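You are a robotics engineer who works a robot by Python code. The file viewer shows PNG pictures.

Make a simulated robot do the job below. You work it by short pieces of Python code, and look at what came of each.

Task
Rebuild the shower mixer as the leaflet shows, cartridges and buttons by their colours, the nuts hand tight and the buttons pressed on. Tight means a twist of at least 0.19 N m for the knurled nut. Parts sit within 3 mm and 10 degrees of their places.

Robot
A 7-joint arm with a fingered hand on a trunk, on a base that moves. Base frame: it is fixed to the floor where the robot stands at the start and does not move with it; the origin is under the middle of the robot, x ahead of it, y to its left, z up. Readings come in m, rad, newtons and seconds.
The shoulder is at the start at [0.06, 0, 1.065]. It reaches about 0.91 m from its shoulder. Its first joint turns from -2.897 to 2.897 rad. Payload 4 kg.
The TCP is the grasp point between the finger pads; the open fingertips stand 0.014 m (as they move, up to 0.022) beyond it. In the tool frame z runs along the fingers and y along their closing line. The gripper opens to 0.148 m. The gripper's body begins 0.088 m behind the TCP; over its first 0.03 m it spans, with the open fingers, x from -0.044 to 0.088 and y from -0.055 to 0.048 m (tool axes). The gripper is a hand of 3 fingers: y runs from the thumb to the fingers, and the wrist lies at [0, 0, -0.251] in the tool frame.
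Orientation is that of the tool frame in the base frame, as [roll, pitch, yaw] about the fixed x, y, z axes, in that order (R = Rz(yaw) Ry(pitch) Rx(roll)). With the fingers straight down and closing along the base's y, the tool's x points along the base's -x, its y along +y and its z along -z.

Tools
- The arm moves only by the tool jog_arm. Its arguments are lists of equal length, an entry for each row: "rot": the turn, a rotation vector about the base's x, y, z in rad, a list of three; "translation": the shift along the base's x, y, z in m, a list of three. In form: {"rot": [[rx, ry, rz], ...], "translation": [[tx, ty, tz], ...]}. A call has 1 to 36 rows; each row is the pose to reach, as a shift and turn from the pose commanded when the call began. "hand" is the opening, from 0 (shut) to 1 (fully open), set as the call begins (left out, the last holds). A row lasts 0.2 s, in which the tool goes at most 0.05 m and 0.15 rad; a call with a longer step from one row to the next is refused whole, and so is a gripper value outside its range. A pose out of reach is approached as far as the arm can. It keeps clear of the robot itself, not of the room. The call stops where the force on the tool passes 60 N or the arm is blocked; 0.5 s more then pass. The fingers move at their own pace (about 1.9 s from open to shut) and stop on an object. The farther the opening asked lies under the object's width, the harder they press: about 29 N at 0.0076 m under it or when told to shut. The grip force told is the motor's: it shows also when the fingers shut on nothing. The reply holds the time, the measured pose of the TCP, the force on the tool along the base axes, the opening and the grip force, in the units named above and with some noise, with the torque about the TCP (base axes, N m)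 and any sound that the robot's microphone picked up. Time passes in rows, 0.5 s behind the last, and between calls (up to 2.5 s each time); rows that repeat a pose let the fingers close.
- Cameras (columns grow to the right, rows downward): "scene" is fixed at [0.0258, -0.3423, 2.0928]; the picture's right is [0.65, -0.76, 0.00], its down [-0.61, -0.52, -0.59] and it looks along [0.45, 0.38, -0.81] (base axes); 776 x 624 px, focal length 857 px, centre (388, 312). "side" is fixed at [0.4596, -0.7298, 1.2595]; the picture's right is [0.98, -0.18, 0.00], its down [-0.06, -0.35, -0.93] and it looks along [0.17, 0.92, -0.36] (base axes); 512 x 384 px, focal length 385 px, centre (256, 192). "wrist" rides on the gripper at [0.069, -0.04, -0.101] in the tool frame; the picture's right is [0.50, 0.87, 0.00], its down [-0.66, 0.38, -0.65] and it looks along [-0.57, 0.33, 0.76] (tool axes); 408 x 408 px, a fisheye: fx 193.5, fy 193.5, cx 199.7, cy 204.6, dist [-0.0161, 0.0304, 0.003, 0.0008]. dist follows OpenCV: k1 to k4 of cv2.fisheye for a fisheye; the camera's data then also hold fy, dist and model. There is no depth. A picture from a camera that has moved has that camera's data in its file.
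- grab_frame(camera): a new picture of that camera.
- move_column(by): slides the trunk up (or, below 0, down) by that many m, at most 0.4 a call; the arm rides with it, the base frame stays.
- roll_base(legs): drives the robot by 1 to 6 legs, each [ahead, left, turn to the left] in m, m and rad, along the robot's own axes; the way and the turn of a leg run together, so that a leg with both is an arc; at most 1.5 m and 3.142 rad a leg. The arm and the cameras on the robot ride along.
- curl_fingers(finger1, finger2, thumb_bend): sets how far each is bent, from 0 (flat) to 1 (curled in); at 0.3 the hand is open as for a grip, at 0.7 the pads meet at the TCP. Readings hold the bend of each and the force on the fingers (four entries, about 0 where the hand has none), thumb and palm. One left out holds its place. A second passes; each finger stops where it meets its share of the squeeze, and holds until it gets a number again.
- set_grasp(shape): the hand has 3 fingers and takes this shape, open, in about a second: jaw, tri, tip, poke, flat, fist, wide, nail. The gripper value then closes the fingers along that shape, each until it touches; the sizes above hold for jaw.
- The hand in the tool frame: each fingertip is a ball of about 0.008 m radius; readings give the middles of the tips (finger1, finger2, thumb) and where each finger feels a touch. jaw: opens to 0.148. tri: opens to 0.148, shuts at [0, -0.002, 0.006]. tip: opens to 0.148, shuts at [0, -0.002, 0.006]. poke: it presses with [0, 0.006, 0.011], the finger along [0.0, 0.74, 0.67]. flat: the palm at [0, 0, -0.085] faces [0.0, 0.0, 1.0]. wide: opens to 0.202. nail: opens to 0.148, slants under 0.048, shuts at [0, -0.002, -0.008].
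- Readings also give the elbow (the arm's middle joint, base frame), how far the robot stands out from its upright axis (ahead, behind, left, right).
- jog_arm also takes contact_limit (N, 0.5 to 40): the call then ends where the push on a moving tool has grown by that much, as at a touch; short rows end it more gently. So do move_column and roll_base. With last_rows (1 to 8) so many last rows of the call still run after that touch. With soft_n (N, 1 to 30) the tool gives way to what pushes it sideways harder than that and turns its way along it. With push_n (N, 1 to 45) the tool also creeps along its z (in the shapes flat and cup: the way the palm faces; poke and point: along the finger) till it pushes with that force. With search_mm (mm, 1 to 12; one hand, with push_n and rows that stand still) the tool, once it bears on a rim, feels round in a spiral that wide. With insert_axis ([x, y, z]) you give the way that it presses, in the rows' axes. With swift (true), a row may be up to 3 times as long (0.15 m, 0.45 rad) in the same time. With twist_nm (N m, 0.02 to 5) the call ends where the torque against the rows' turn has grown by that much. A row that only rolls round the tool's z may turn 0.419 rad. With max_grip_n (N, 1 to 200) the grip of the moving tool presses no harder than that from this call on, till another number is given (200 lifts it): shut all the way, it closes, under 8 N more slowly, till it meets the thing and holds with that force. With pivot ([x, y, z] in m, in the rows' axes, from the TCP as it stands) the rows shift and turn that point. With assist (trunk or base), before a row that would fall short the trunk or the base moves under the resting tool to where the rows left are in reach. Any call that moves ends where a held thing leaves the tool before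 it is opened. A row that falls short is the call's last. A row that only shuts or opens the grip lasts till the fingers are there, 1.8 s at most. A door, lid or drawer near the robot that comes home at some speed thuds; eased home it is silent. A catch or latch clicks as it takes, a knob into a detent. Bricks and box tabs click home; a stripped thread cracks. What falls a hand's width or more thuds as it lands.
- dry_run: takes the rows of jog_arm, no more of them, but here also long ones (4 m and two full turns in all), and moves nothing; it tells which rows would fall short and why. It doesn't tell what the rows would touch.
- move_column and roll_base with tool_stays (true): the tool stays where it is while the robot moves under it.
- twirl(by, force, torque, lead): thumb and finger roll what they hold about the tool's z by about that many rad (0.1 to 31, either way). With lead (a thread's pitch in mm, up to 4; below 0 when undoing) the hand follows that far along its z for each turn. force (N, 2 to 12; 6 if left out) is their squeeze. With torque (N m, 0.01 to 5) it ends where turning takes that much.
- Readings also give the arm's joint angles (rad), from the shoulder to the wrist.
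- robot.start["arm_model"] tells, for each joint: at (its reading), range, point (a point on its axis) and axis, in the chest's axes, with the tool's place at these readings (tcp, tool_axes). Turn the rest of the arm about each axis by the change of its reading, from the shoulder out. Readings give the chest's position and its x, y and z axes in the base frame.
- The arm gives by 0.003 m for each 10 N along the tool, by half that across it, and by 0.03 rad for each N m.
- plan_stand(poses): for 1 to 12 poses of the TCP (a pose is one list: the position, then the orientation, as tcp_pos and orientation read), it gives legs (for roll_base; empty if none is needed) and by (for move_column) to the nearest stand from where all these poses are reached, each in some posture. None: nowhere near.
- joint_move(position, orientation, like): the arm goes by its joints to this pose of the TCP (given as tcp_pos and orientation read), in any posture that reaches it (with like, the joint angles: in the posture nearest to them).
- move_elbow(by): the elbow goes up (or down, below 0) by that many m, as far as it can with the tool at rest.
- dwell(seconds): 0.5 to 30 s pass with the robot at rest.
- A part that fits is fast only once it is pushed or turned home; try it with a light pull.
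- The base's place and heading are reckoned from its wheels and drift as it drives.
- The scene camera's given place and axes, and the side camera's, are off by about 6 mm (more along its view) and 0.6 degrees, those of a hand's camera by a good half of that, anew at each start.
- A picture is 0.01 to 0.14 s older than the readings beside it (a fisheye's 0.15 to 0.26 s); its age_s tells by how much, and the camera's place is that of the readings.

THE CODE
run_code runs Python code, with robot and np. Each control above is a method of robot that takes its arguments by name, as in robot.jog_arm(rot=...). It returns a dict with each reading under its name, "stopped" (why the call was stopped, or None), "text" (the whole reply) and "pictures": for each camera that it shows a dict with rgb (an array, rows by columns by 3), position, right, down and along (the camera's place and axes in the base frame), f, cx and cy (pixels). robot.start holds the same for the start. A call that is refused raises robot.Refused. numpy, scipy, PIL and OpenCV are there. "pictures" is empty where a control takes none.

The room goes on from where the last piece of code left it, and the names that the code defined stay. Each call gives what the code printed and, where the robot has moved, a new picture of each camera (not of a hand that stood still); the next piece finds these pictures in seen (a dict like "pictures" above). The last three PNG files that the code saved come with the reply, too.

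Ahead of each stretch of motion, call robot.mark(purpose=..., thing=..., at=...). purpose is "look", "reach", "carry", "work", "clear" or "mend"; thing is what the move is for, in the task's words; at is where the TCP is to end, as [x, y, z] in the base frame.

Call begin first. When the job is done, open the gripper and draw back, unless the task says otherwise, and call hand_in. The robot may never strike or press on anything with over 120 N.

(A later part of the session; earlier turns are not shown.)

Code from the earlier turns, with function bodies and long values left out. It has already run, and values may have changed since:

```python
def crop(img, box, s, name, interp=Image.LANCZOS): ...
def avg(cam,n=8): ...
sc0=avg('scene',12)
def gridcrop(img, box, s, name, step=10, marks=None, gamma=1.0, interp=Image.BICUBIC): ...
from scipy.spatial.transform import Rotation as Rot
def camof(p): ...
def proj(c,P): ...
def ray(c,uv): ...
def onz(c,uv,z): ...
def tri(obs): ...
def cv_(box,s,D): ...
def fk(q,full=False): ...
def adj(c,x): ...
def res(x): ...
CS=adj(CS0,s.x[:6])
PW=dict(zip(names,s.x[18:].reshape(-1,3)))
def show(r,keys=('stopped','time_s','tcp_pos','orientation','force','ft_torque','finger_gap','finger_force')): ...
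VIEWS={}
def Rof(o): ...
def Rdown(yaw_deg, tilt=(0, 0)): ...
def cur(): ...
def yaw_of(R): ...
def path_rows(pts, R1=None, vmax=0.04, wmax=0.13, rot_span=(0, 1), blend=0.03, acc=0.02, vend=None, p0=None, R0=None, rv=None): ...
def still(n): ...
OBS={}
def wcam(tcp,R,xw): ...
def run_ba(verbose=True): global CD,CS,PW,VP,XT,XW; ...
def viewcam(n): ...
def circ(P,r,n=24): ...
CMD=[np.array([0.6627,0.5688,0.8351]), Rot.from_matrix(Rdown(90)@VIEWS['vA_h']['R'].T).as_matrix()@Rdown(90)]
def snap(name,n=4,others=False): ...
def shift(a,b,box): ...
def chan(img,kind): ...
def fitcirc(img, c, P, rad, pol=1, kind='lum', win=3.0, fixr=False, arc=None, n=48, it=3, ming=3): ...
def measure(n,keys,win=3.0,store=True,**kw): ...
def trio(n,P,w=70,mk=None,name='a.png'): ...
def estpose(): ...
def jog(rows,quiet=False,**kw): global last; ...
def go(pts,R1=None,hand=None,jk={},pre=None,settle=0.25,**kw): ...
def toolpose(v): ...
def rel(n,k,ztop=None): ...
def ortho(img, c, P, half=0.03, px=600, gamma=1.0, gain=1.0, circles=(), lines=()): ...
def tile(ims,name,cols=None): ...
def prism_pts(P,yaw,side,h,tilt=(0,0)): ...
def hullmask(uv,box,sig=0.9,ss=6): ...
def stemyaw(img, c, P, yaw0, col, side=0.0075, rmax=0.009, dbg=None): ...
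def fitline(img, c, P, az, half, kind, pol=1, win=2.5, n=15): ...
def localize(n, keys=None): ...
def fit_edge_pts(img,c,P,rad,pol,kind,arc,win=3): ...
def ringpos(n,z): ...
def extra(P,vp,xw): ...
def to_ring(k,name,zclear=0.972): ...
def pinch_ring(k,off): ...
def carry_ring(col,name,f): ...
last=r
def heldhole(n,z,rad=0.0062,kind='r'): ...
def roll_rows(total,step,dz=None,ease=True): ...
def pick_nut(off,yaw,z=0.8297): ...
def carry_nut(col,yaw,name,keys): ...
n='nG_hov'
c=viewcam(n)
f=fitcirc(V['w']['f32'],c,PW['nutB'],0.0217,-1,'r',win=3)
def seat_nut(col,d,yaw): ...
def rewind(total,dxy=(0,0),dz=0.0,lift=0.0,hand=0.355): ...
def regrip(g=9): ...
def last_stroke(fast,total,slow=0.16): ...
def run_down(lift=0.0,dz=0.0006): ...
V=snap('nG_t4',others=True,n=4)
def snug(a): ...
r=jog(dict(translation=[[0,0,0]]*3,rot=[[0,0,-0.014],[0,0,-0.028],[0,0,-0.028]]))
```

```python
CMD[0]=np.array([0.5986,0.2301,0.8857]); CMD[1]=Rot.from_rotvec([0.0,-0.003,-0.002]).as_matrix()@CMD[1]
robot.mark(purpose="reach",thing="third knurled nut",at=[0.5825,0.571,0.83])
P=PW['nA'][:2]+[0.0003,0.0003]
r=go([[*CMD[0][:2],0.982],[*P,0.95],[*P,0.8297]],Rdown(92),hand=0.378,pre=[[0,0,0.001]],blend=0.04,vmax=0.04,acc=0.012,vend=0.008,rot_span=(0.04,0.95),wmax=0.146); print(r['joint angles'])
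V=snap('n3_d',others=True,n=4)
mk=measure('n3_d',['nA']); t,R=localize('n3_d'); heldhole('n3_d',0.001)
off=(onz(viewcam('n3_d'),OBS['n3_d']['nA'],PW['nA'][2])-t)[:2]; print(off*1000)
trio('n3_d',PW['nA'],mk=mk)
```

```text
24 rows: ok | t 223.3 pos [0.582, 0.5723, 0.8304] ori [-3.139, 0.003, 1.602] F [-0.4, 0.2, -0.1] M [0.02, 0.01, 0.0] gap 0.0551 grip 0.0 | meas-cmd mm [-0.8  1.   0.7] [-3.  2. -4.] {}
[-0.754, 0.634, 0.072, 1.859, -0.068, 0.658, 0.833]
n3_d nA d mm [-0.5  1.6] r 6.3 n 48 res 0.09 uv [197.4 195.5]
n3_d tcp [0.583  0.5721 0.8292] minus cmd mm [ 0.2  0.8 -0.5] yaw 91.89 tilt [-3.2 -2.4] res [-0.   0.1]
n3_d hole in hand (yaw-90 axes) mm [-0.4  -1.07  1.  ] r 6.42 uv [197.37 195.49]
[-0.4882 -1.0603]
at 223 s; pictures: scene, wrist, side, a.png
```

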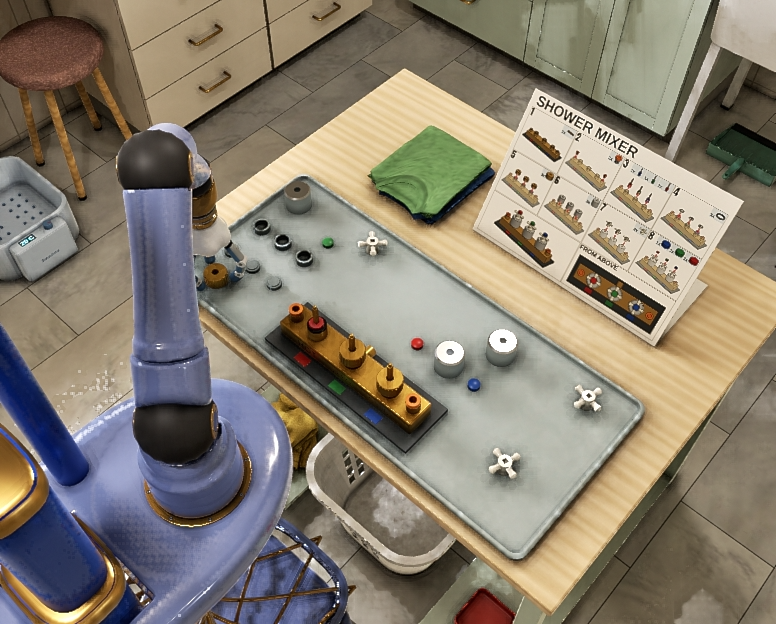

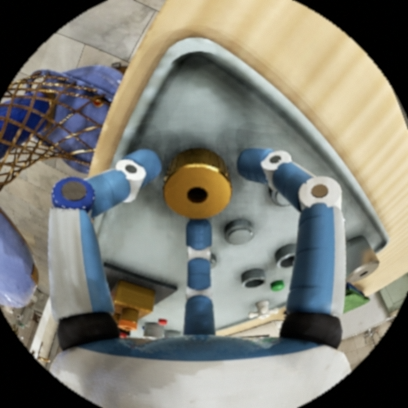

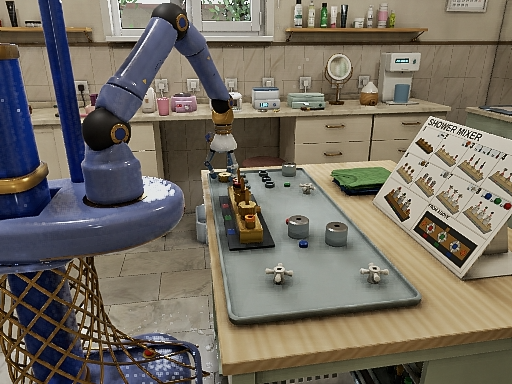

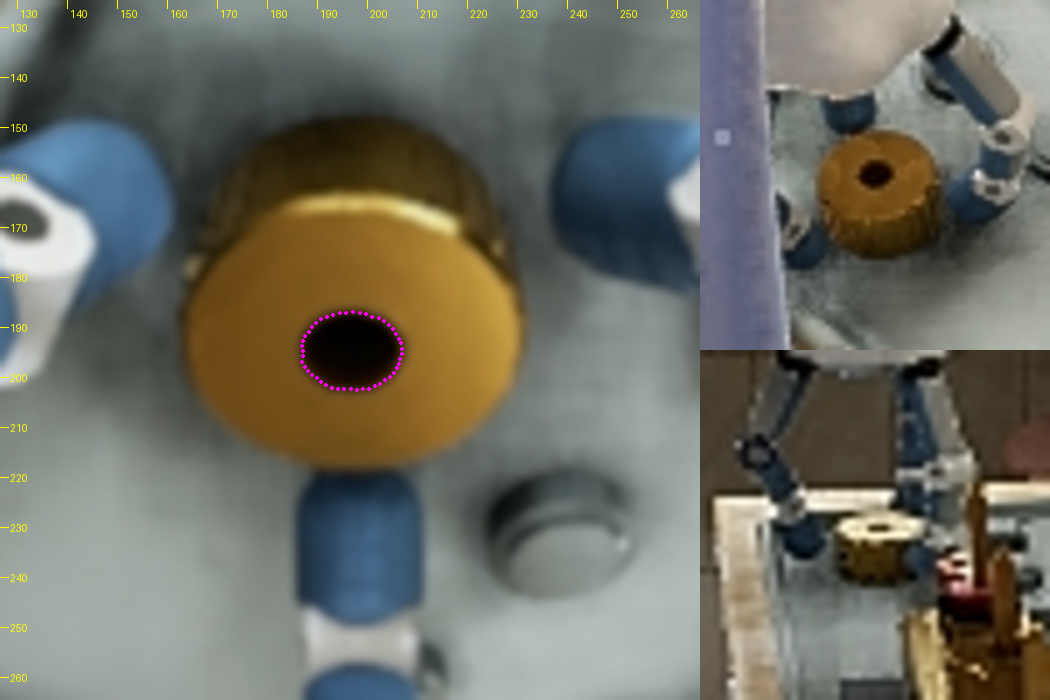

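```python
r=jog(still(2),hand=0.0,max_grip_n=12); print(r['fingertips'],r['finger forces'])
assert 0.037<r['finger_gap']<0.046 and all(t is not None for t in r['touch'])
PW['nutG']=PW['hG']+[0,0,0.0122]; PW['nutR']=PW['hR']+[0,0,0.0122]
off=carry_nut('R',251,"third knurled nut",['sl2'])
n='nR_hov'; VP.pop(n); V=VIEWS[n]; c=viewcam(n)
f=fitcirc(V['w']['f32'],c,PW['nutG'],0.0214,-1,'r',win=3); print('nutG',f['P']-PW['nutG'],f['r'],f['n'],f['rms']); OBS[n]['nutG']=f['uv']
t,R=localize(n); off=(PW['hR']-t)[:2]; print(off*1000)
tile([ortho(V['w']['f32'],viewcam(n),PW['nutG'],0.03,500,circles=(0.0214,0.0062)),ortho(V['w']['f32'],viewcam(n),PW['topR'],0.03,500,circles=(0.012,),gamma=0.7)],'b.png')
```

```text
2 rows: ok | t 224.7 pos [0.582, 0.5721, 0.8303] ori [-3.139, 0.003, 1.602] F [-0.1, -1.1, 0.3] M [-0.01, -0.01, -0.03] gap 0.0389 grip 8.3 | meas-cmd mm [-0.8  0.8  0.6] [-3.  2. -4.] {'mean force': [0.03, -0.31, 0.08], 'touch': [[0.0187, 0.0108, 0.0068], [-0.0203, 0.0103, 0.0057], [0.0005, -0.0214, 0.0065]]}
[[0.0237, 0.0128, 0.0067], [-0.0244, 0.0134, 0.0066], [-0.0003, -0.0269, 0.0064]] [7.0, 8.1, 0.0, 0.0, 8.0, 0.0]
22 rows: ok | t 229.4 pos [0.5981, 0.3174, 0.9624] ori [3.14, 0.001, -1.905] F [0.9, 0.0, -0.6] M [0.0, 0.01, -0.01] gap 0.0389 grip 11.9 | meas-cmd mm [-0.9  0.9  0.4] [ 1.  1. -3.] {'touch': [[0.0189, 0.0111, 0.0049], [-0.0203, 0.0111, 0.006], [0.0009, -0.0222, 0.0061]]}
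[[0.0225, 0.0125, 0.0054], [-0.0244, 0.0134, 0.0066], [-0.0003, -0.0269, 0.0064]] [10.5, 10.6, 0.0, 0.1, 11.1, 0.1] [0.087, 0.099, 0.316, 2.19, -0.04, 0.859, -2.552] [5.585, -0.349]
nR_hov hole in hand (yaw-90 axes) mm [ 0.53 -0.9   1.5 ] r 6.5 uv [198.77 196.37]
nR_hov sl2 none
Traceback (most recent call last):
  File "code81", line 5, in <module>
    off=carry_nut('R',251,"third knurled nut",['sl2'])
  File "code74", line 12, in carry_nut
    mk=measure(n,keys); t,R=localize(n); c=viewcam(n)
                            ~~~~~~~~^^^
  File "code34", line 16, in localize
    t0,R0=toolpose(VIEWS[n]); ks=keys or list(OBS[n])
                                              ~~~^^^
KeyError: 'nR_hov'
at 229 s; pictures: scene, wrist, side
```

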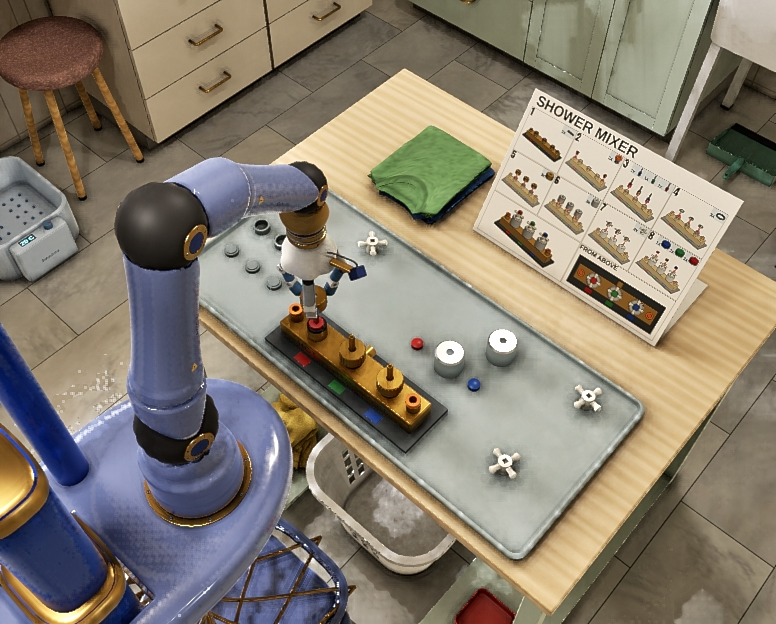

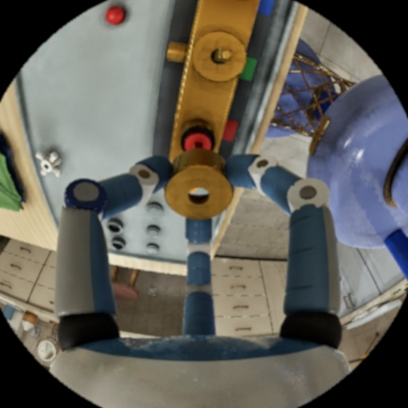

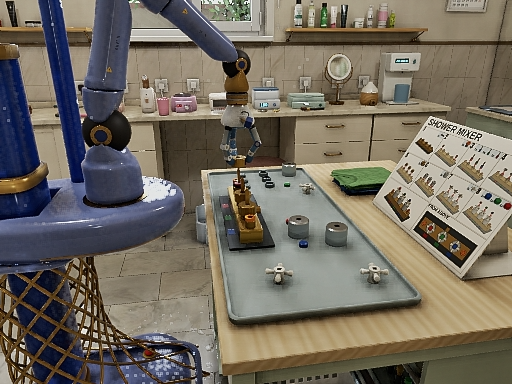

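```python
n='nR_hov'; V=VIEWS[n]; c=viewcam(n); OBS[n]={}
f=fitcirc(V['w']['f32'],c,PW['nutG'],0.0214,-1,'r',win=3); print('nutG',f['P']-PW['nutG'],f['r'],f['n'],f['rms']); OBS[n]['nutG']=f['uv']
t,R=localize(n); off=(PW['hR']-t)[:2]; print(off*1000)
tile([ortho(V['w']['f32'],viewcam(n),PW['nutG'],0.03,500,circles=(0.0214,0.0062)),ortho(V['w']['f32'],viewcam(n),PW['topR'],0.03,500,circles=(0.012,),gamma=0.7)],'b.png')
```

```text
nutG [0.0002 0.0015 0.    ] 0.021271913669744263 48 0.17797364204404506
nR_hov tcp [0.5981 0.3165 0.9612] minus cmd mm [-1.   0.  -0.8] yaw -109.19 tilt [-1.6 -0.4] res [ 0.  -0.1]
[ 0.6567 -0.6471]
at 229 s; pictures: b.png
```

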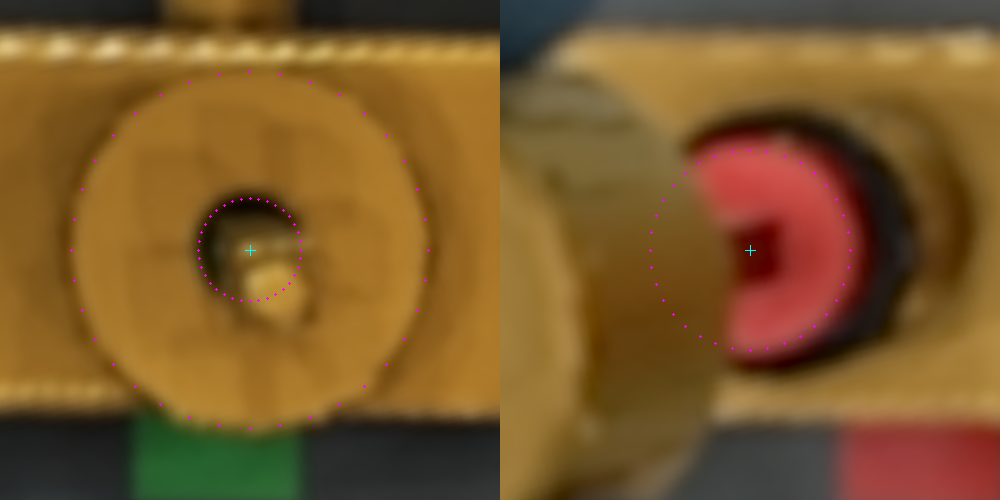

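```python
t=seat_nut('R',np.array([0.0004,-0.0006]),251)
assert t[2]<0.8975
robot.mark(purpose="work",thing="third knurled nut",at=[0.5987,0.3159,0.888])
r=jog(roll_rows(5.5,0.38),push_n=4,twist_nm=0.15,max_grip_n=9); print(r['joint angles'])
V=snap('nR_t1',others=True,n=4); t1=toolpose(V)[0]; print(t1); heldhole('nR_t1',0.0015)
trio('nR_t1',t1,w=65,name='b.png')
assert r['stopped'] is None and t1[2]<0.8945
r=run_down(lift=0.005,dz=0.001)
V=snap('nR_t4',others=True,n=4); print(toolpose(V)[0],r['text']); heldhole('nR_t4',0.0015)
trio('nR_t4',toolpose(V)[0],w=65)
```

```text
16 rows: stopped in row 16: the force on the tool changed by as much  | t 233.2 pos [0.5983, 0.3161, 0.8944] ori [3.141, 0.001, -1.907] F [0.0, -0.7, -1.0] M [-0.02, -0.04, 0.01] gap 0.0385 grip 11.9 | meas-cmd mm [-1.1  0.2  0.8] [ 1.  0. -5.] {'touch': [[0.0193, 0.0104, 0.0047], [-0.0194, 0.0098, 0.0045], [0.0007, -0.0219, 0.0045]]}
nR_on hole in hand (yaw-90 axes) mm [ 0.3  -0.38  1.5 ] r 6.62 uv [198.85 195.67]
[0.5986 0.3166 0.8931]
16 rows: ok | t 236.8 pos [0.5986, 0.3164, 0.8916] ori [-3.138, 0.003, -1.125] F [0.2, 0.4, 0.6] M [0.05, 0.06, 0.1] gap 0.038 grip 9.1 | meas-cmd mm [-0.8  0.5  0.7] [ 4. -2. -6.] {'touch': [[0.0186, 0.0103, 0.0052], [-0.0202, 0.0095, 0.0055], [-0.0007, -0.0223, 0.0049]]}
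[-0.831, 0.302, -0.688, 2.274, 0.323, 0.653, 2.604]
[0.5987 0.3165 0.8909]
nR_t1 hole in hand (yaw-90 axes) mm [ 0.66 -0.89  1.5 ] r 6.71 uv [198.95 196.44]
17 rows: ok | t 240.6 pos [0.5982, 0.3162, 0.8911] ori [3.14, -0.001, -1.905] F [0.4, -0.6, -0.5] M [0.03, 0.01, 0.01] gap 0.0525 grip 0.0 | meas-cmd mm [-1.2  0.3 -1. ] [-0.  2. -3.] {}
1 rows: ok | t 241.7 pos [0.5984, 0.315, 0.8941] ori [3.138, -0.002, -1.908] F [1.2, -0.1, -0.1] M [0.01, 0.0, 0.01] gap 0.0404 grip 8.8 | meas-cmd mm [-1.  -0.9  2. ] [-1.  4. -6.] {'mean force': [0.24, 0.08, 0.18], 'touch': [[0.0189, 0.0112, 0.0045], [-0.019, 0.0103, 0.0065], [0.0, -0.0216, 0.0054]]}
16 rows: ok | t 245.4 pos [0.5995, 0.3162, 0.8904] ori [-3.141, 0.004, -1.122] F [0.4, 0.3, 1.6] M [0.04, 0.02, 0.01] gap 0.0391 grip 7.1 | meas-cmd mm [0.1 0.3 1. ] [ 4.  1. -3.] {'touch': [[0.0195, 0.0109, 0.0046], [-0.0185, 0.011, 0.0061], [0.0003, -0.022, 0.0062]]}
stroke 2 turned 5.5
17 rows: ok | t 249.3 pos [0.5984, 0.3158, 0.891] ori [-3.14, 0.001, -1.903] F [0.2, 0.2, 0.4] M [-0.02, -0.03, -0.02] gap 0.0514 grip 0.0 | meas-cmd mm [-1.  -0.1  0.1] [ 0. -2. -1.] {}
1 rows: ok | t 250.4 pos [0.5985, 0.3157, 0.8908] ori [-3.138, 0.001, -1.906] F [-0.2, -0.3, -0.1] M [0.01, -0.02, -0.01] gap 0.0424 grip 8.8 | meas-cmd mm [-0.9 -0.2 -0.1] [-0. -4. -4.] {'mean force': [0.01, 0.27, 0.2], 'touch': [[0.0185, 0.0114, 0.0052], [-0.0204, 0.0119, 0.0053], [-0.0006, -0.0224, 0.0053]]}
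16 rows: ok | t 254.0 pos [0.599, 0.3154, 0.8892] ori [-3.133, 0.003, -1.123] F [-0.9, 0.1, 2.8] M [0.02, 0.03, 0.04] gap 0.0408 grip 9.4 | meas-cmd mm [-0.4 -0.5  1.3] [ 6. -6. -4.] {'touch': [[0.0202, 0.0099, 0.004], [-0.0185, 0.0115, 0.006], [-0.001, -0.0221, 0.0047]]}
stroke 3 turned 5.5
17 rows: ok | t 257.7 pos [0.5987, 0.3155, 0.8906] ori [3.141, -0.002, -1.904] F [0.8, 0.2, -0.8] M [0.0, 0.02, 0.01] gap 0.0514 grip 0.1 | meas-cmd mm [-0.7 -0.4  0.9] [-2.  1. -2.] {}
1 rows: ok | t 258.8 pos [0.5985, 0.3159, 0.8904] ori [3.142, -0.001, -1.907] F [-0.6, 0.3, 0.1] M [-0.01, 0.01, 0.02] gap 0.0394 grip 5.8 | meas-cmd mm [-0.9  0.   0.7] [-1. -0. -5.] {'mean force': [-0.22, 0.26, 0.13], 'touch': [[0.0195, 0.0109, 0.006], [-0.0196, 0.0102, 0.0055], [0.0006, -0.0215, 0.0054]]}
23 rows: stopped in row 19: the torque grew by the amount asked; the  | t 263.2 pos [0.598, 0.3166, 0.8872] ori [-3.14, -0.001, -0.506] F [1.0, -0.3, 0.3] M [-0.02, 0.02, 0.11] gap 0.041 grip 9.0 | meas-cmd mm [-1.4  0.7  0.6] [ 1. -2. -1.] {'touch': [[0.0193, 0.0111, 0.005], [-0.0183, 0.0101, 0.0063], [0.0008, -0.0225, 0.0045]]}
stroke 4 turned 4.89
[0.5982 0.3162 0.8864] time_s: 263.2
tcp_pos: [0.598, 0.3166, 0.8872]
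orientation: [-3.14, -0.001, -0.506]
force: [1.0, -0.3, 0.3]
ft_torque: [-0.02, 0.02, 0.11]
finger_gap: 0.041
finger_force: 9.0
shape: tip
bend: [0.6, 0.6, 0.59]
finger forces: [8.7, 8.5, 0.1, 0.0, 8.0, 0.0]
fingertips: [[0.0244, 0.014, 0.005], [-0.0228, 0.0141, 0.0062], [-0.0003, -0.0281, 0.0046]]
touch: [[0.0193, 0.0111, 0.005], [-0.0183, 0.0101, 0.0063], [0.0008, -0.0225, 0.0045]]
joint angles: [-0.768, 0.3, -0.614, 2.278, 0.295, 0.635, 2.011]
elbow: [0.3792, 0.3177, 1.3791]
joints allow a turn about the tool's z of: [1.745, -6.283]
trunk travel left (down, up): [-0.5, 0.09]
robot x, y, heading: [0.2131, 0.2445, 0.001]
stands out: [0.496, 0.309, 0.33, 0.286]
chest position: [0.2098, 0.245, 1.0642]
chest axes: [[1.0, -0.0007, 0.0], [0.0007, 1.0, -0.0001], [0.0, 0.0001, 1.0]]
stopped in row 19: the torque grew by the amount asked; the commanded pose is now the measured one
nR_t4 hole in hand (yaw-90 axes) mm [ 0.22 -0.52  1.5 ] r 6.18 uv [198.64 195.77]
at 263 s; pictures: scene, wrist, side, b.png, a.png
```

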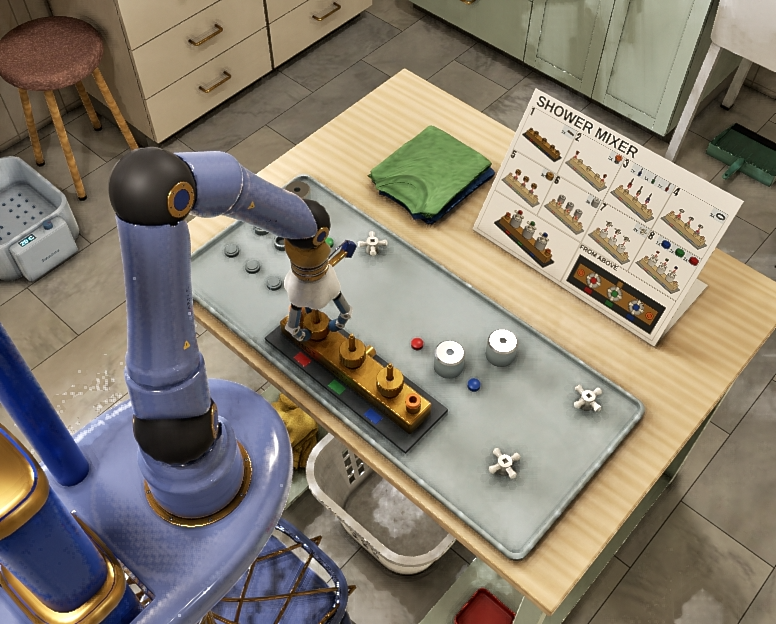

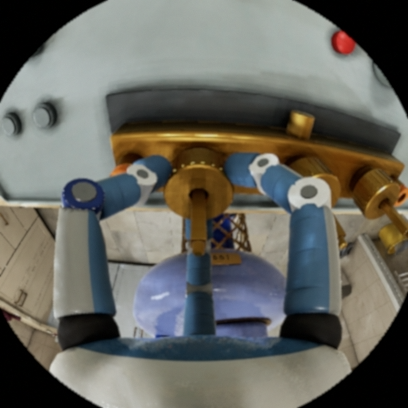

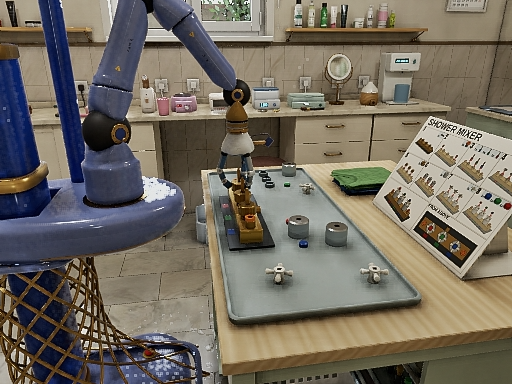

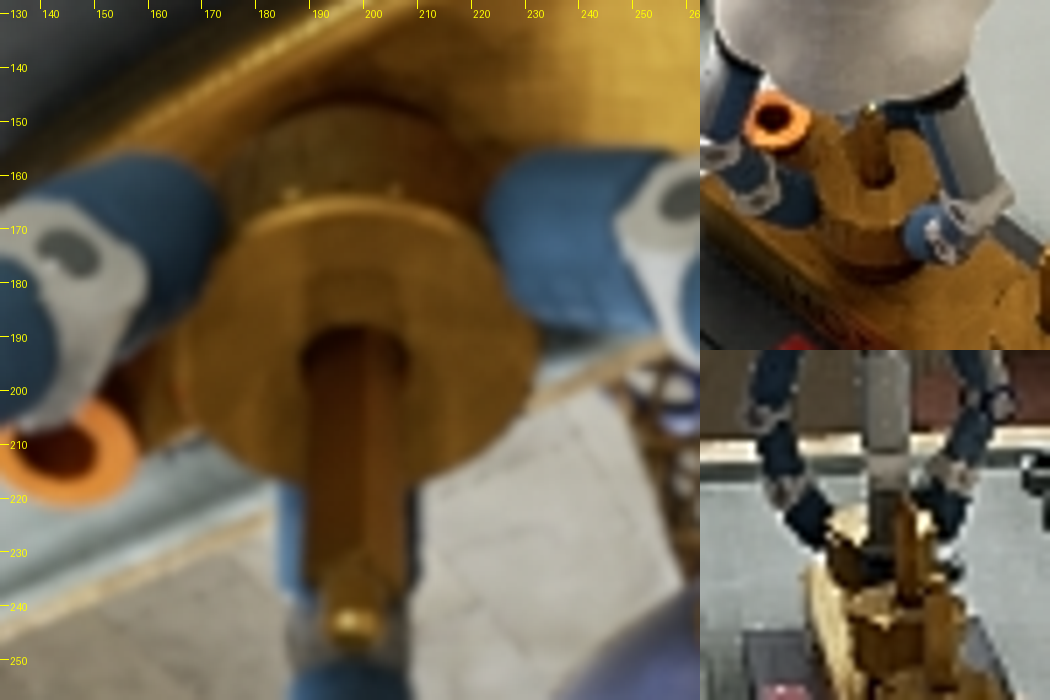

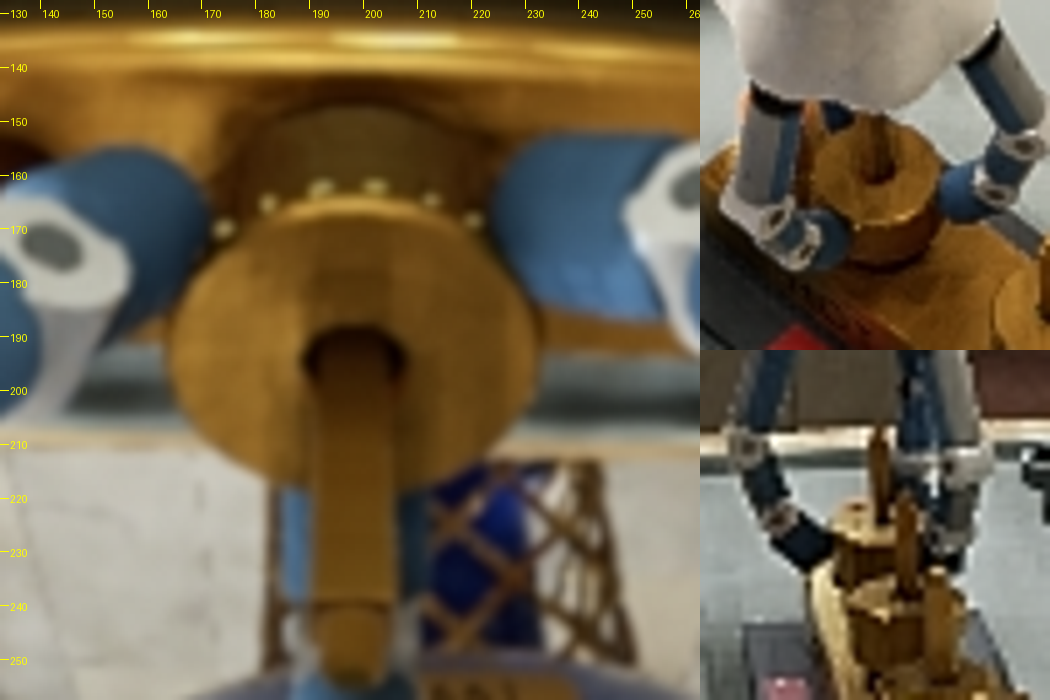

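```python
r=snug(0.062); print(r['text'])
```

```text
5 rows: ok | t 264.4 pos [0.5979, 0.3166, 0.8869] ori [-3.14, 0.001, -0.566] F [0.7, -0.5, 0.0] M [0.0, 0.0, 0.26] gap 0.0404 grip 17.7 | meas-cmd mm [-1.5  0.7  0.3] [ 2. -0.  1.] {'touch': [[0.0198, 0.0096, 0.0048], [-0.0194, 0.0113, 0.0061], [0.0013, -0.0224, 0.0052]]}
time_s: 264.4
tcp_pos: [0.5979, 0.3166, 0.8869]
orientation: [-3.14, 0.001, -0.566]
force: [0.7, -0.5, 0.0]
ft_torque: [0.0, 0.0, 0.26]
finger_gap: 0.0404
finger_force: 17.7
shape: tip
bend: [0.6, 0.6, 0.59]
finger forces: [17.3, 16.3, 0.0, 0.0, 17.0, 0.0]
fingertips: [[0.0238, 0.0119, 0.0048], [-0.0228, 0.0141, 0.0062], [-0.0009, -0.0264, 0.0048]]
touch: [[0.0198, 0.0096, 0.0048], [-0.0194, 0.0113, 0.0061], [0.0013, -0.0224, 0.0052]]
joint angles: [-0.778, 0.305, -0.627, 2.276, 0.304, 0.637, 2.065]
elbow: [0.375, 0.3197, 1.3752]
joints allow a turn about the tool's z of: [1.745, -6.283]
trunk travel left (down, up): [-0.5, 0.09]
robot x, y, heading: [0.2131, 0.2445, 0.001]
stands out: [0.497, 0.309, 0.33, 0.286]
chest position: [0.2098, 0.245, 1.0643]
chest axes: [[1.0, -0.0006, 0.0], [0.0006, 1.0, -0.0001], [0.0, 0.0001, 1.0]]
at 264 s; pictures: scene, wrist, side
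```

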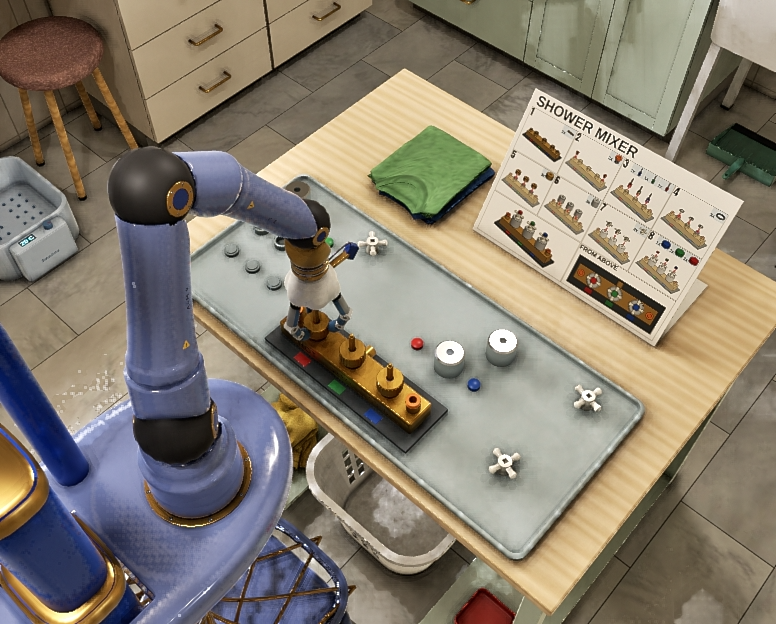

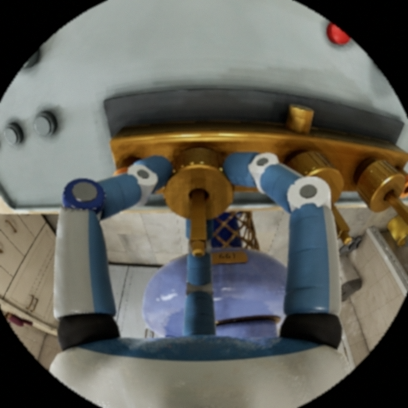

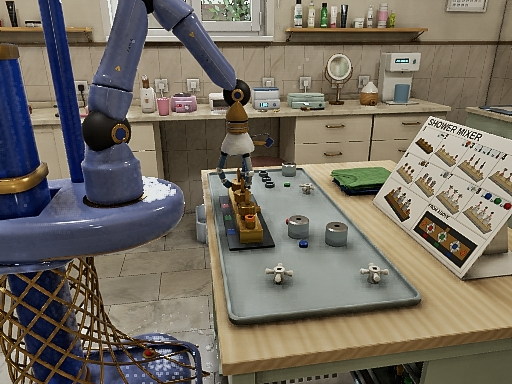

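```python
r=jog(dict(translation=[[0,0,0]]*2,rot=[[0,0,-0.018],[0,0,-0.018]]))
V=snap('nR_t5',others=True,n=4)
ims=[ortho(sc0['f32'],CS,np.r_[PW['sl1'][:2],0.82],0.08,500,circles=(0.026,0.045)),ortho(VIEWS['cR_d']['w']['f32'],viewcam('cR_d'),PW['sl1'],0.04,500,circles=(0.026,0.0062)),ortho(VIEWS['nB_hov']['w']['f32'],viewcam('nB_hov'),PW['sl2'],0.04,500,circles=(0.026,0.0062))]
tile(ims,'a.png')
rows=path_rows([[0.598,0.316,0.98],[0.8244,0.5913,0.93],[0.8244,0.5913,0.845]],Rdown(45),p0=CMD[0].copy(),R0=CMD[1].copy(),blend=0.04,vmax=0.04)
print(robot.dry_run(**rows)['text'])
```

```text
2 rows: ok | t 265.1 pos [0.5979, 0.3167, 0.8869] ori [3.141, 0.002, -0.584] F [0.8, -0.5, 1.1] M [-0.03, 0.0, 0.31] gap 0.0403 grip 17.3 | meas-cmd mm [-1.5  0.8  0.3] [1. 2. 1.] {'touch': [[0.0202, 0.0106, 0.0048], [-0.019, 0.0104, 0.0061], [0.001, -0.0221, 0.0055]]}
every row is in reach
fingertips at the last pose, as now bent (base frame): [[0.849, 0.6, 0.841], [0.817, 0.565, 0.84], [0.804, 0.611, 0.841]]
at 265 s; pictures: scene, wrist, side, a.png
```

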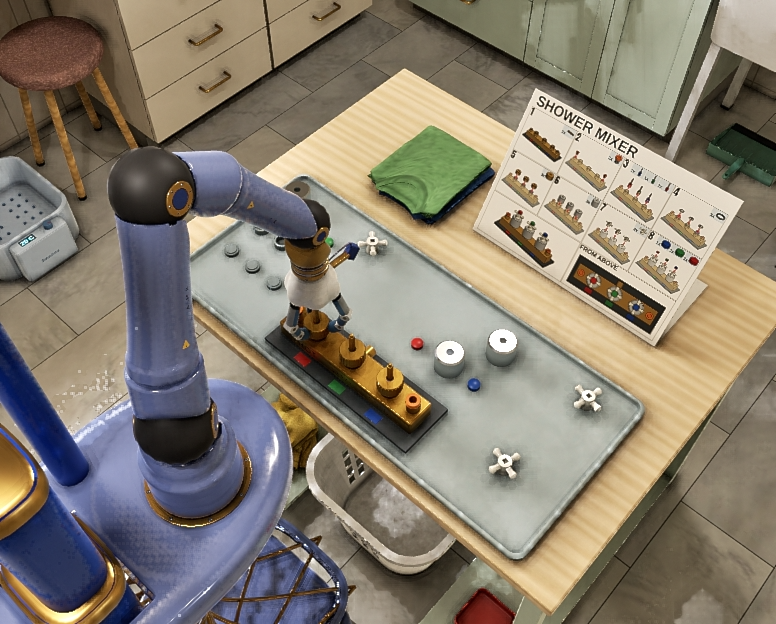

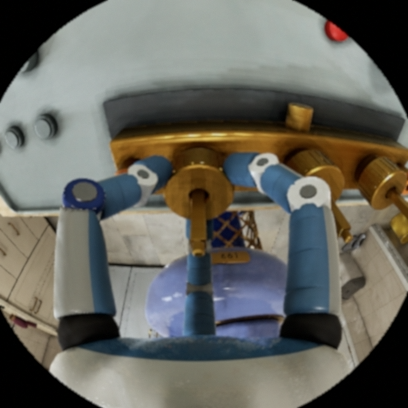

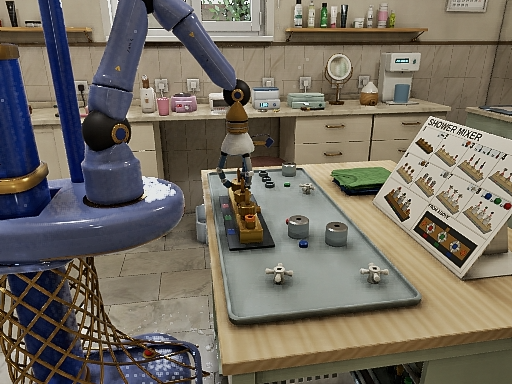

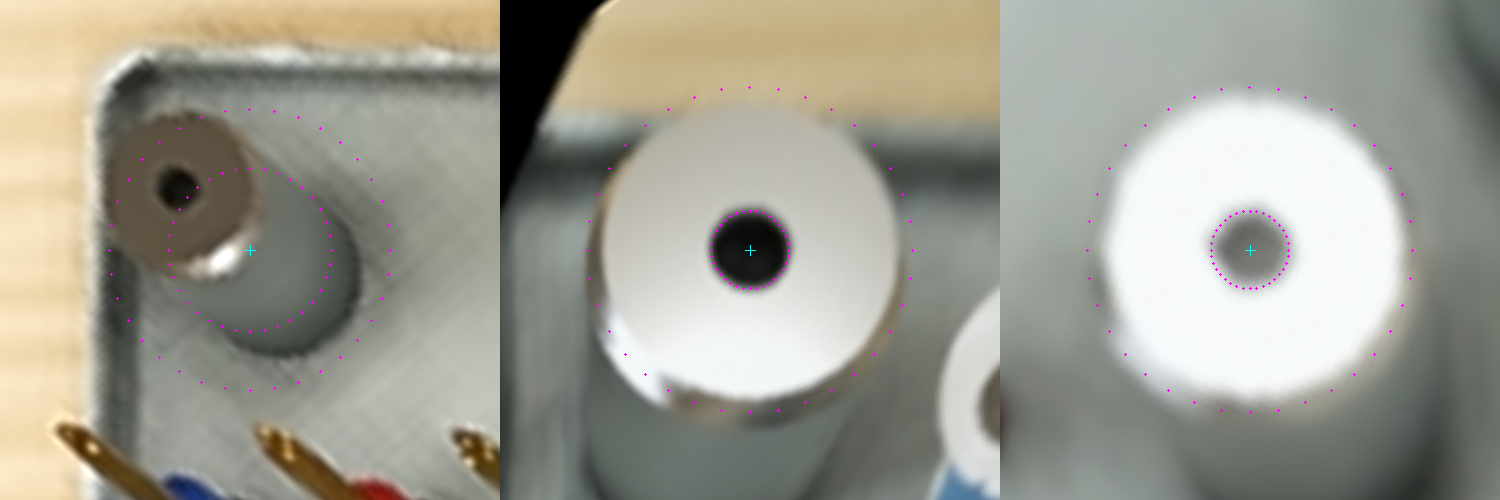

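```python
CMD[0]=np.array([0.5984,0.3162,0.8868])
def to_sleeve(k,yaw,name,zc=0.98,via=0.92):
    robot.mark(purpose="reach",thing=name,at=[*map(float,PW[k][:2]),0.845])
    P=PW[k][:2]+[0.0003,0.0003]
    r=go([[*CMD[0][:2],zc],[*P,via],[*P,0.8455]],Rdown(yaw),hand=0.432,pre=[[0,0,0.0005]],blend=0.04,vmax=0.045,acc=0.012,vend=0.008,rot_span=(0.15,0.9)); print(r['joint angles'])
    n=k+'_d'; V=snap(n,others=True,n=4)
    mk=measure(n,[k]); t,R=localize(n); heldhole(n,PW[k][2]-t[2],kind='lum')
    trio(n,PW[k],mk=mk)
to_sleeve('sl1',30,"first sleeve",via=0.905)
```

```text
18 rows: ok | t 270.1 pos [0.8243, 0.5908, 0.8452] ori [-3.137, -0.001, 0.517] F [0.8, -0.4, 0.4] M [0.0, 0.02, 0.0] gap 0.0636 grip 0.1 | meas-cmd mm [-0.4 -0.8 -0.3] [ 4.  1. -7.] {}
[-0.632, 1.251, -0.269, 0.571, 0.265, 1.337, 1.536]
sl1_d sl1 d mm [0.4 0.7] r 6.4 n 48 res 0.08 uv [199. 199.]
sl1_d tcp [0.8241 0.5909 0.8445] minus cmd mm [-0.6 -0.7 -1. ] yaw 29.62 tilt [-1.1  3. ] res [-0.   0.1]
sl1_d hole in hand (yaw-90 axes) mm [-0.13  0.56  6.09] r 6.47 uv [199.02 199.  ]
at 270 s; pictures: scene, wrist, side, a.png
```

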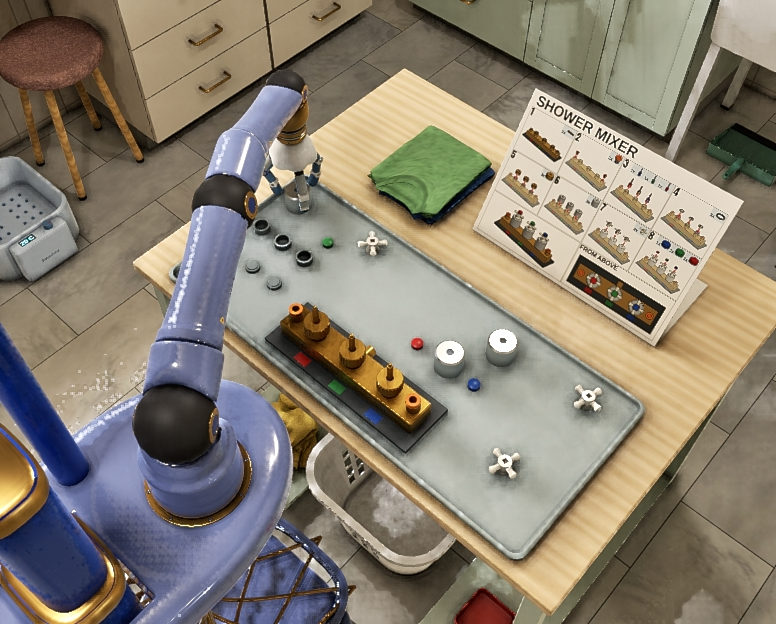

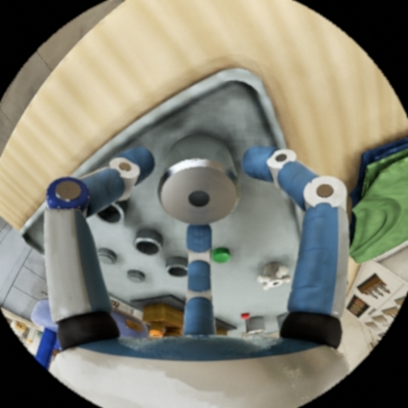

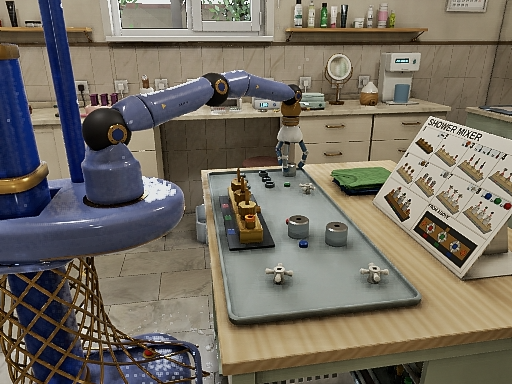

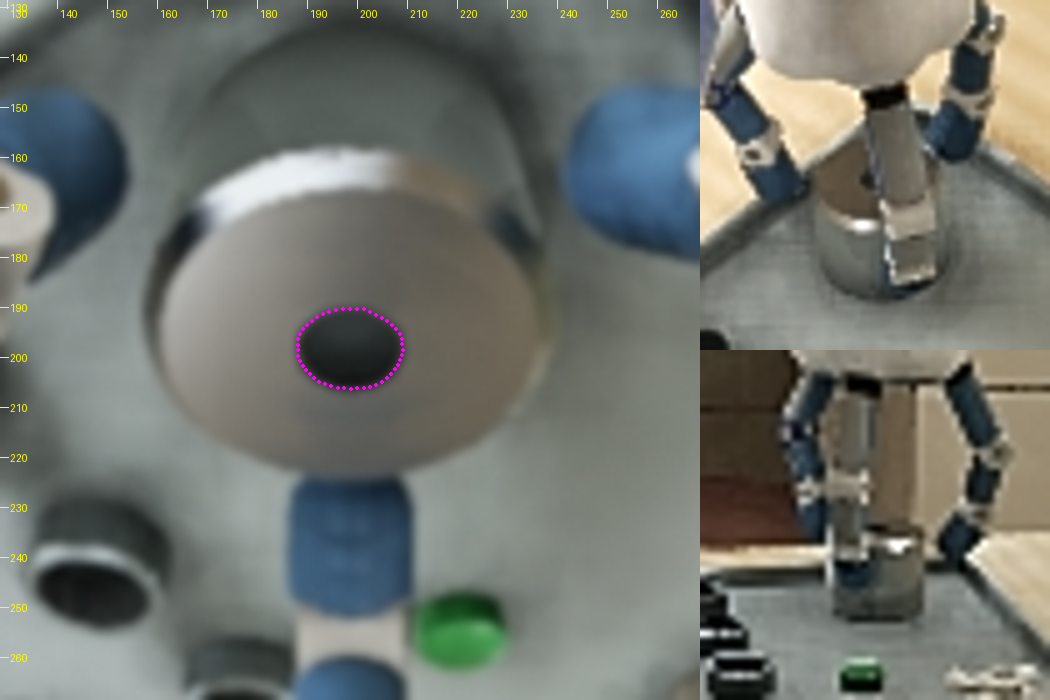

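```python
CMD[1]=Rot.from_rotvec([0.002,0,-0.005]).as_matrix()@CMD[1]
def grip_sleeve():
    r=jog(still(2),hand=0.0,max_grip_n=15); print(r['fingertips'],r['finger forces'])
    assert 0.045<r['finger_gap']<0.055 and all(t is not None for t in r['touch'])
def carry_sleeve(col,yaw,name,pts):
    robot.mark(purpose="carry",thing=name,at=[*map(float,PW['h'+col][:2]),0.89])
    P=PW['h'+col][:2]+[0.0004,0.0002]
    r=go(pts+[[*P,1.0],[*P,0.98]],Rdown(yaw),blend=0.045,vmax=0.042,acc=0.012,vend=0.008,rot_span=(0.1,0.9)); print(r['fingertips'],r['finger forces'])
    n='s'+col+'_hov'; V=snap(n,others=True,n=6); heldhole(n,0.006,kind='lum'); return n
grip_sleeve()
n=carry_sleeve('R',30,"first sleeve",[[0.822,0.589,0.90],[0.69,0.43,1.0]])
mk=measure(n,['vL']); t,R=localize(n); c=viewcam(n); print((PW['hR']-t)[:2]*1000)
gridcrop(VIEWS[n]['w']['rgb'],(40,20,360,300),3.4,'a.png',step=20,marks=mk+[proj(c,PW[k])[0]-0.5 for k in PW]+list(proj(c,circ(PW['nutR'],0.0214))-0.5))
```

```text
2 rows: ok | t 271.5 pos [0.8244, 0.5909, 0.8453] ori [-3.137, -0.002, 0.517] F [-1.4, 0.4, -0.2] M [0.03, 0.0, 0.01] gap 0.0468 grip 15.4 | meas-cmd mm [-0.3 -0.7 -0.2] [ 3.  1. -2.] {'mean force': [-0.1, 0.02, 0.06], 'touch': [[0.0236, 0.0139, 0.0055], [-0.0231, 0.0131, 0.0056], [-0.0019, -0.0259, 0.0063]]}
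[[0.0261, 0.0156, 0.0063], [-0.0268, 0.0159, 0.0064], [0.0007, -0.031, 0.0062]] [12.6, 13.8, 0.0, 0.1, 13.0, 0.0]
15 rows: ok | t 274.8 pos [0.5989, 0.3167, 0.9808] ori [-3.137, -0.001, 0.517] F [0.8, 0.1, -0.4] M [-0.01, 0.01, 0.0] gap 0.0468 grip 14.2 | meas-cmd mm [-0.2  0.6  0.8] [ 4.  1. -7.] {'touch': [[0.022, 0.0143, 0.0051], [-0.0231, 0.0129, 0.0055], [-0.0009, -0.0256, 0.006]]}
[[0.0268, 0.0161, 0.0056], [-0.0268, 0.0159, 0.0064], [0.0007, -0.031, 0.0062]] [12.6, 14.4, 0.1, 0.1, 13.0, 0.0]
sR_hov hole in hand (yaw-90 axes) mm [ 0.64 -0.64  6.  ] r 6.64 uv [199.13 200.68]
sR_hov vL d mm [-0.6  0.4] r 6.3 n 48 res 0.09 uv [172.9  96.2]
sR_hov tcp [0.599  0.3157 0.9793] minus cmd mm [-0.2 -0.4 -0.7] yaw 29.59 tilt [-0.4  4.2] res [0.1 0. ]
[-0.2442  0.2238]
at 275 s; pictures: scene, wrist, side, a.png
```

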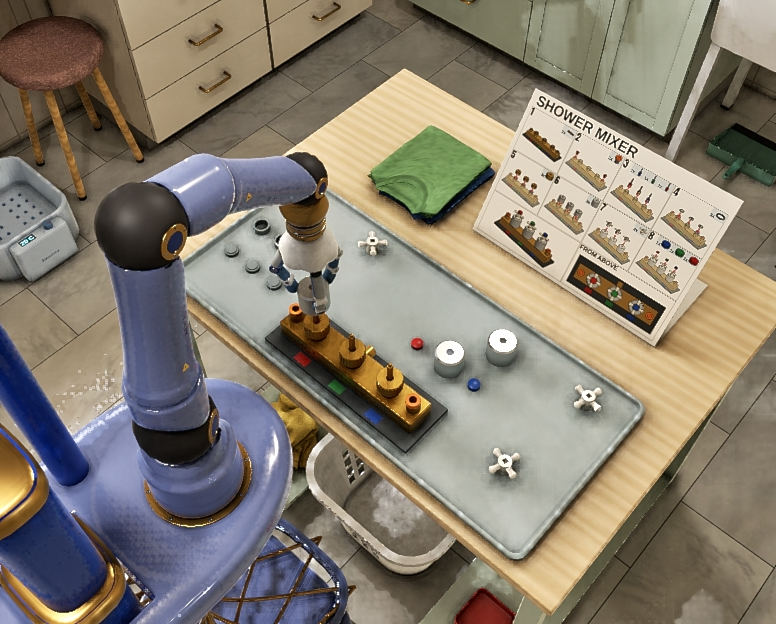

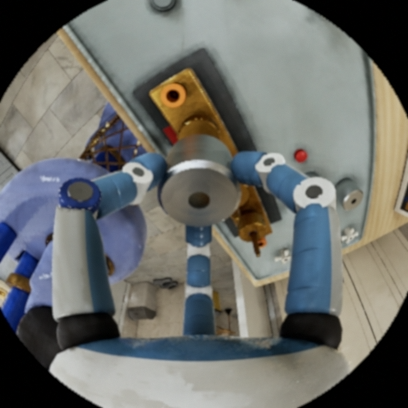

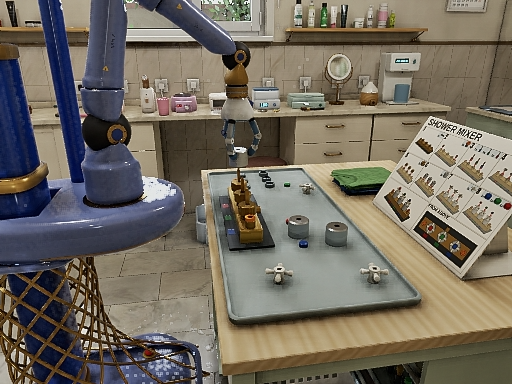

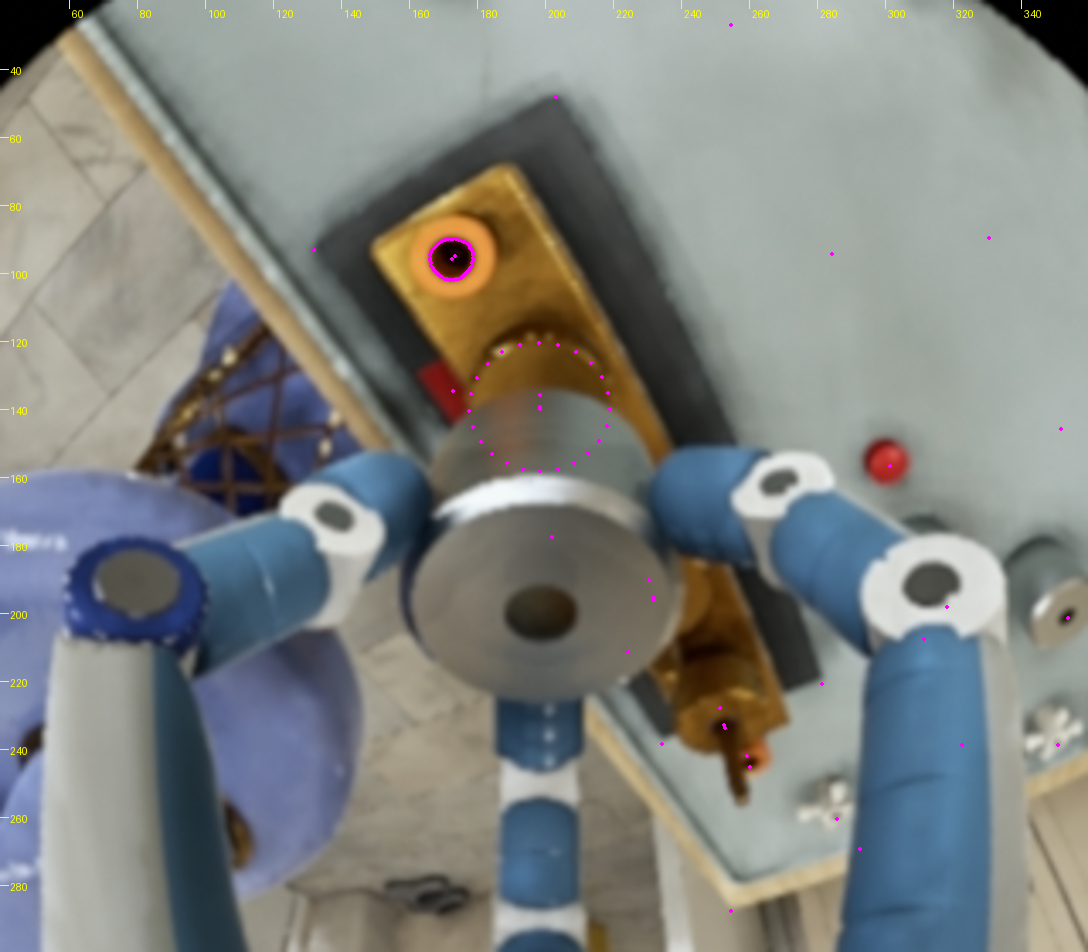

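```python
def seat_sleeve(col,d,yaw):
    P=CMD[0][:2]+d
    if CMD[0][2]>0.95: go([[*P,0.938]],Rdown(yaw),vmax=0.02,acc=0.01,vend=0.008,settle=0)
    r=go([[*P,0.932],[*P,0.882]],Rdown(yaw),vmax=0.005,acc=0.005,vend=0.003,blend=0.003,settle=0,jk=dict(contact_limit=4))
    n='s'+col+'_on'; V=snap(n,others=True,n=4); f=heldhole(n,0.006,kind='lum'); t=toolpose(V)[0]; print(t)
    trio(n,t,w=70); return t
t=seat_sleeve('R',np.array([0.0,0.0003]),30)
```

```text
4 rows: ok | t 276.1 pos [0.5997, 0.3168, 0.9387] ori [-3.137, -0.001, 0.517] F [0.6, 0.4, -0.6] M [0.0, -0.03, 0.0] gap 0.0469 grip 15.0 | meas-cmd mm [0.6 0.4 0.7] [ 4.  1. -7.] {'touch': [[0.0221, 0.0138, 0.0049], [-0.0229, 0.0132, 0.0068], [-0.0012, -0.0262, 0.0057]]}
12 rows: stopped in row 12: the force on the tool changed by as much  | t 278.9 pos [0.5996, 0.3169, 0.8913] ori [-3.137, -0.001, 0.517] F [-0.3, 0.6, 0.7] M [0.01, 0.05, -0.03] gap 0.0457 grip 15.2 | meas-cmd mm [0.5 0.5 0.9] [ 4.  1. -7.] {'touch': [[0.0226, 0.0134, 0.0041], [-0.0225, 0.0133, 0.0054], [0.0001, -0.0262, 0.0044]]}
sR_on hole in hand (yaw-90 axes) mm [ 0.89 -1.25  6.  ] r 6.65 uv [198.99 201.48]
[0.5993 0.3165 0.8899]
at 279 s; pictures: scene, wrist, side, a.png
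```

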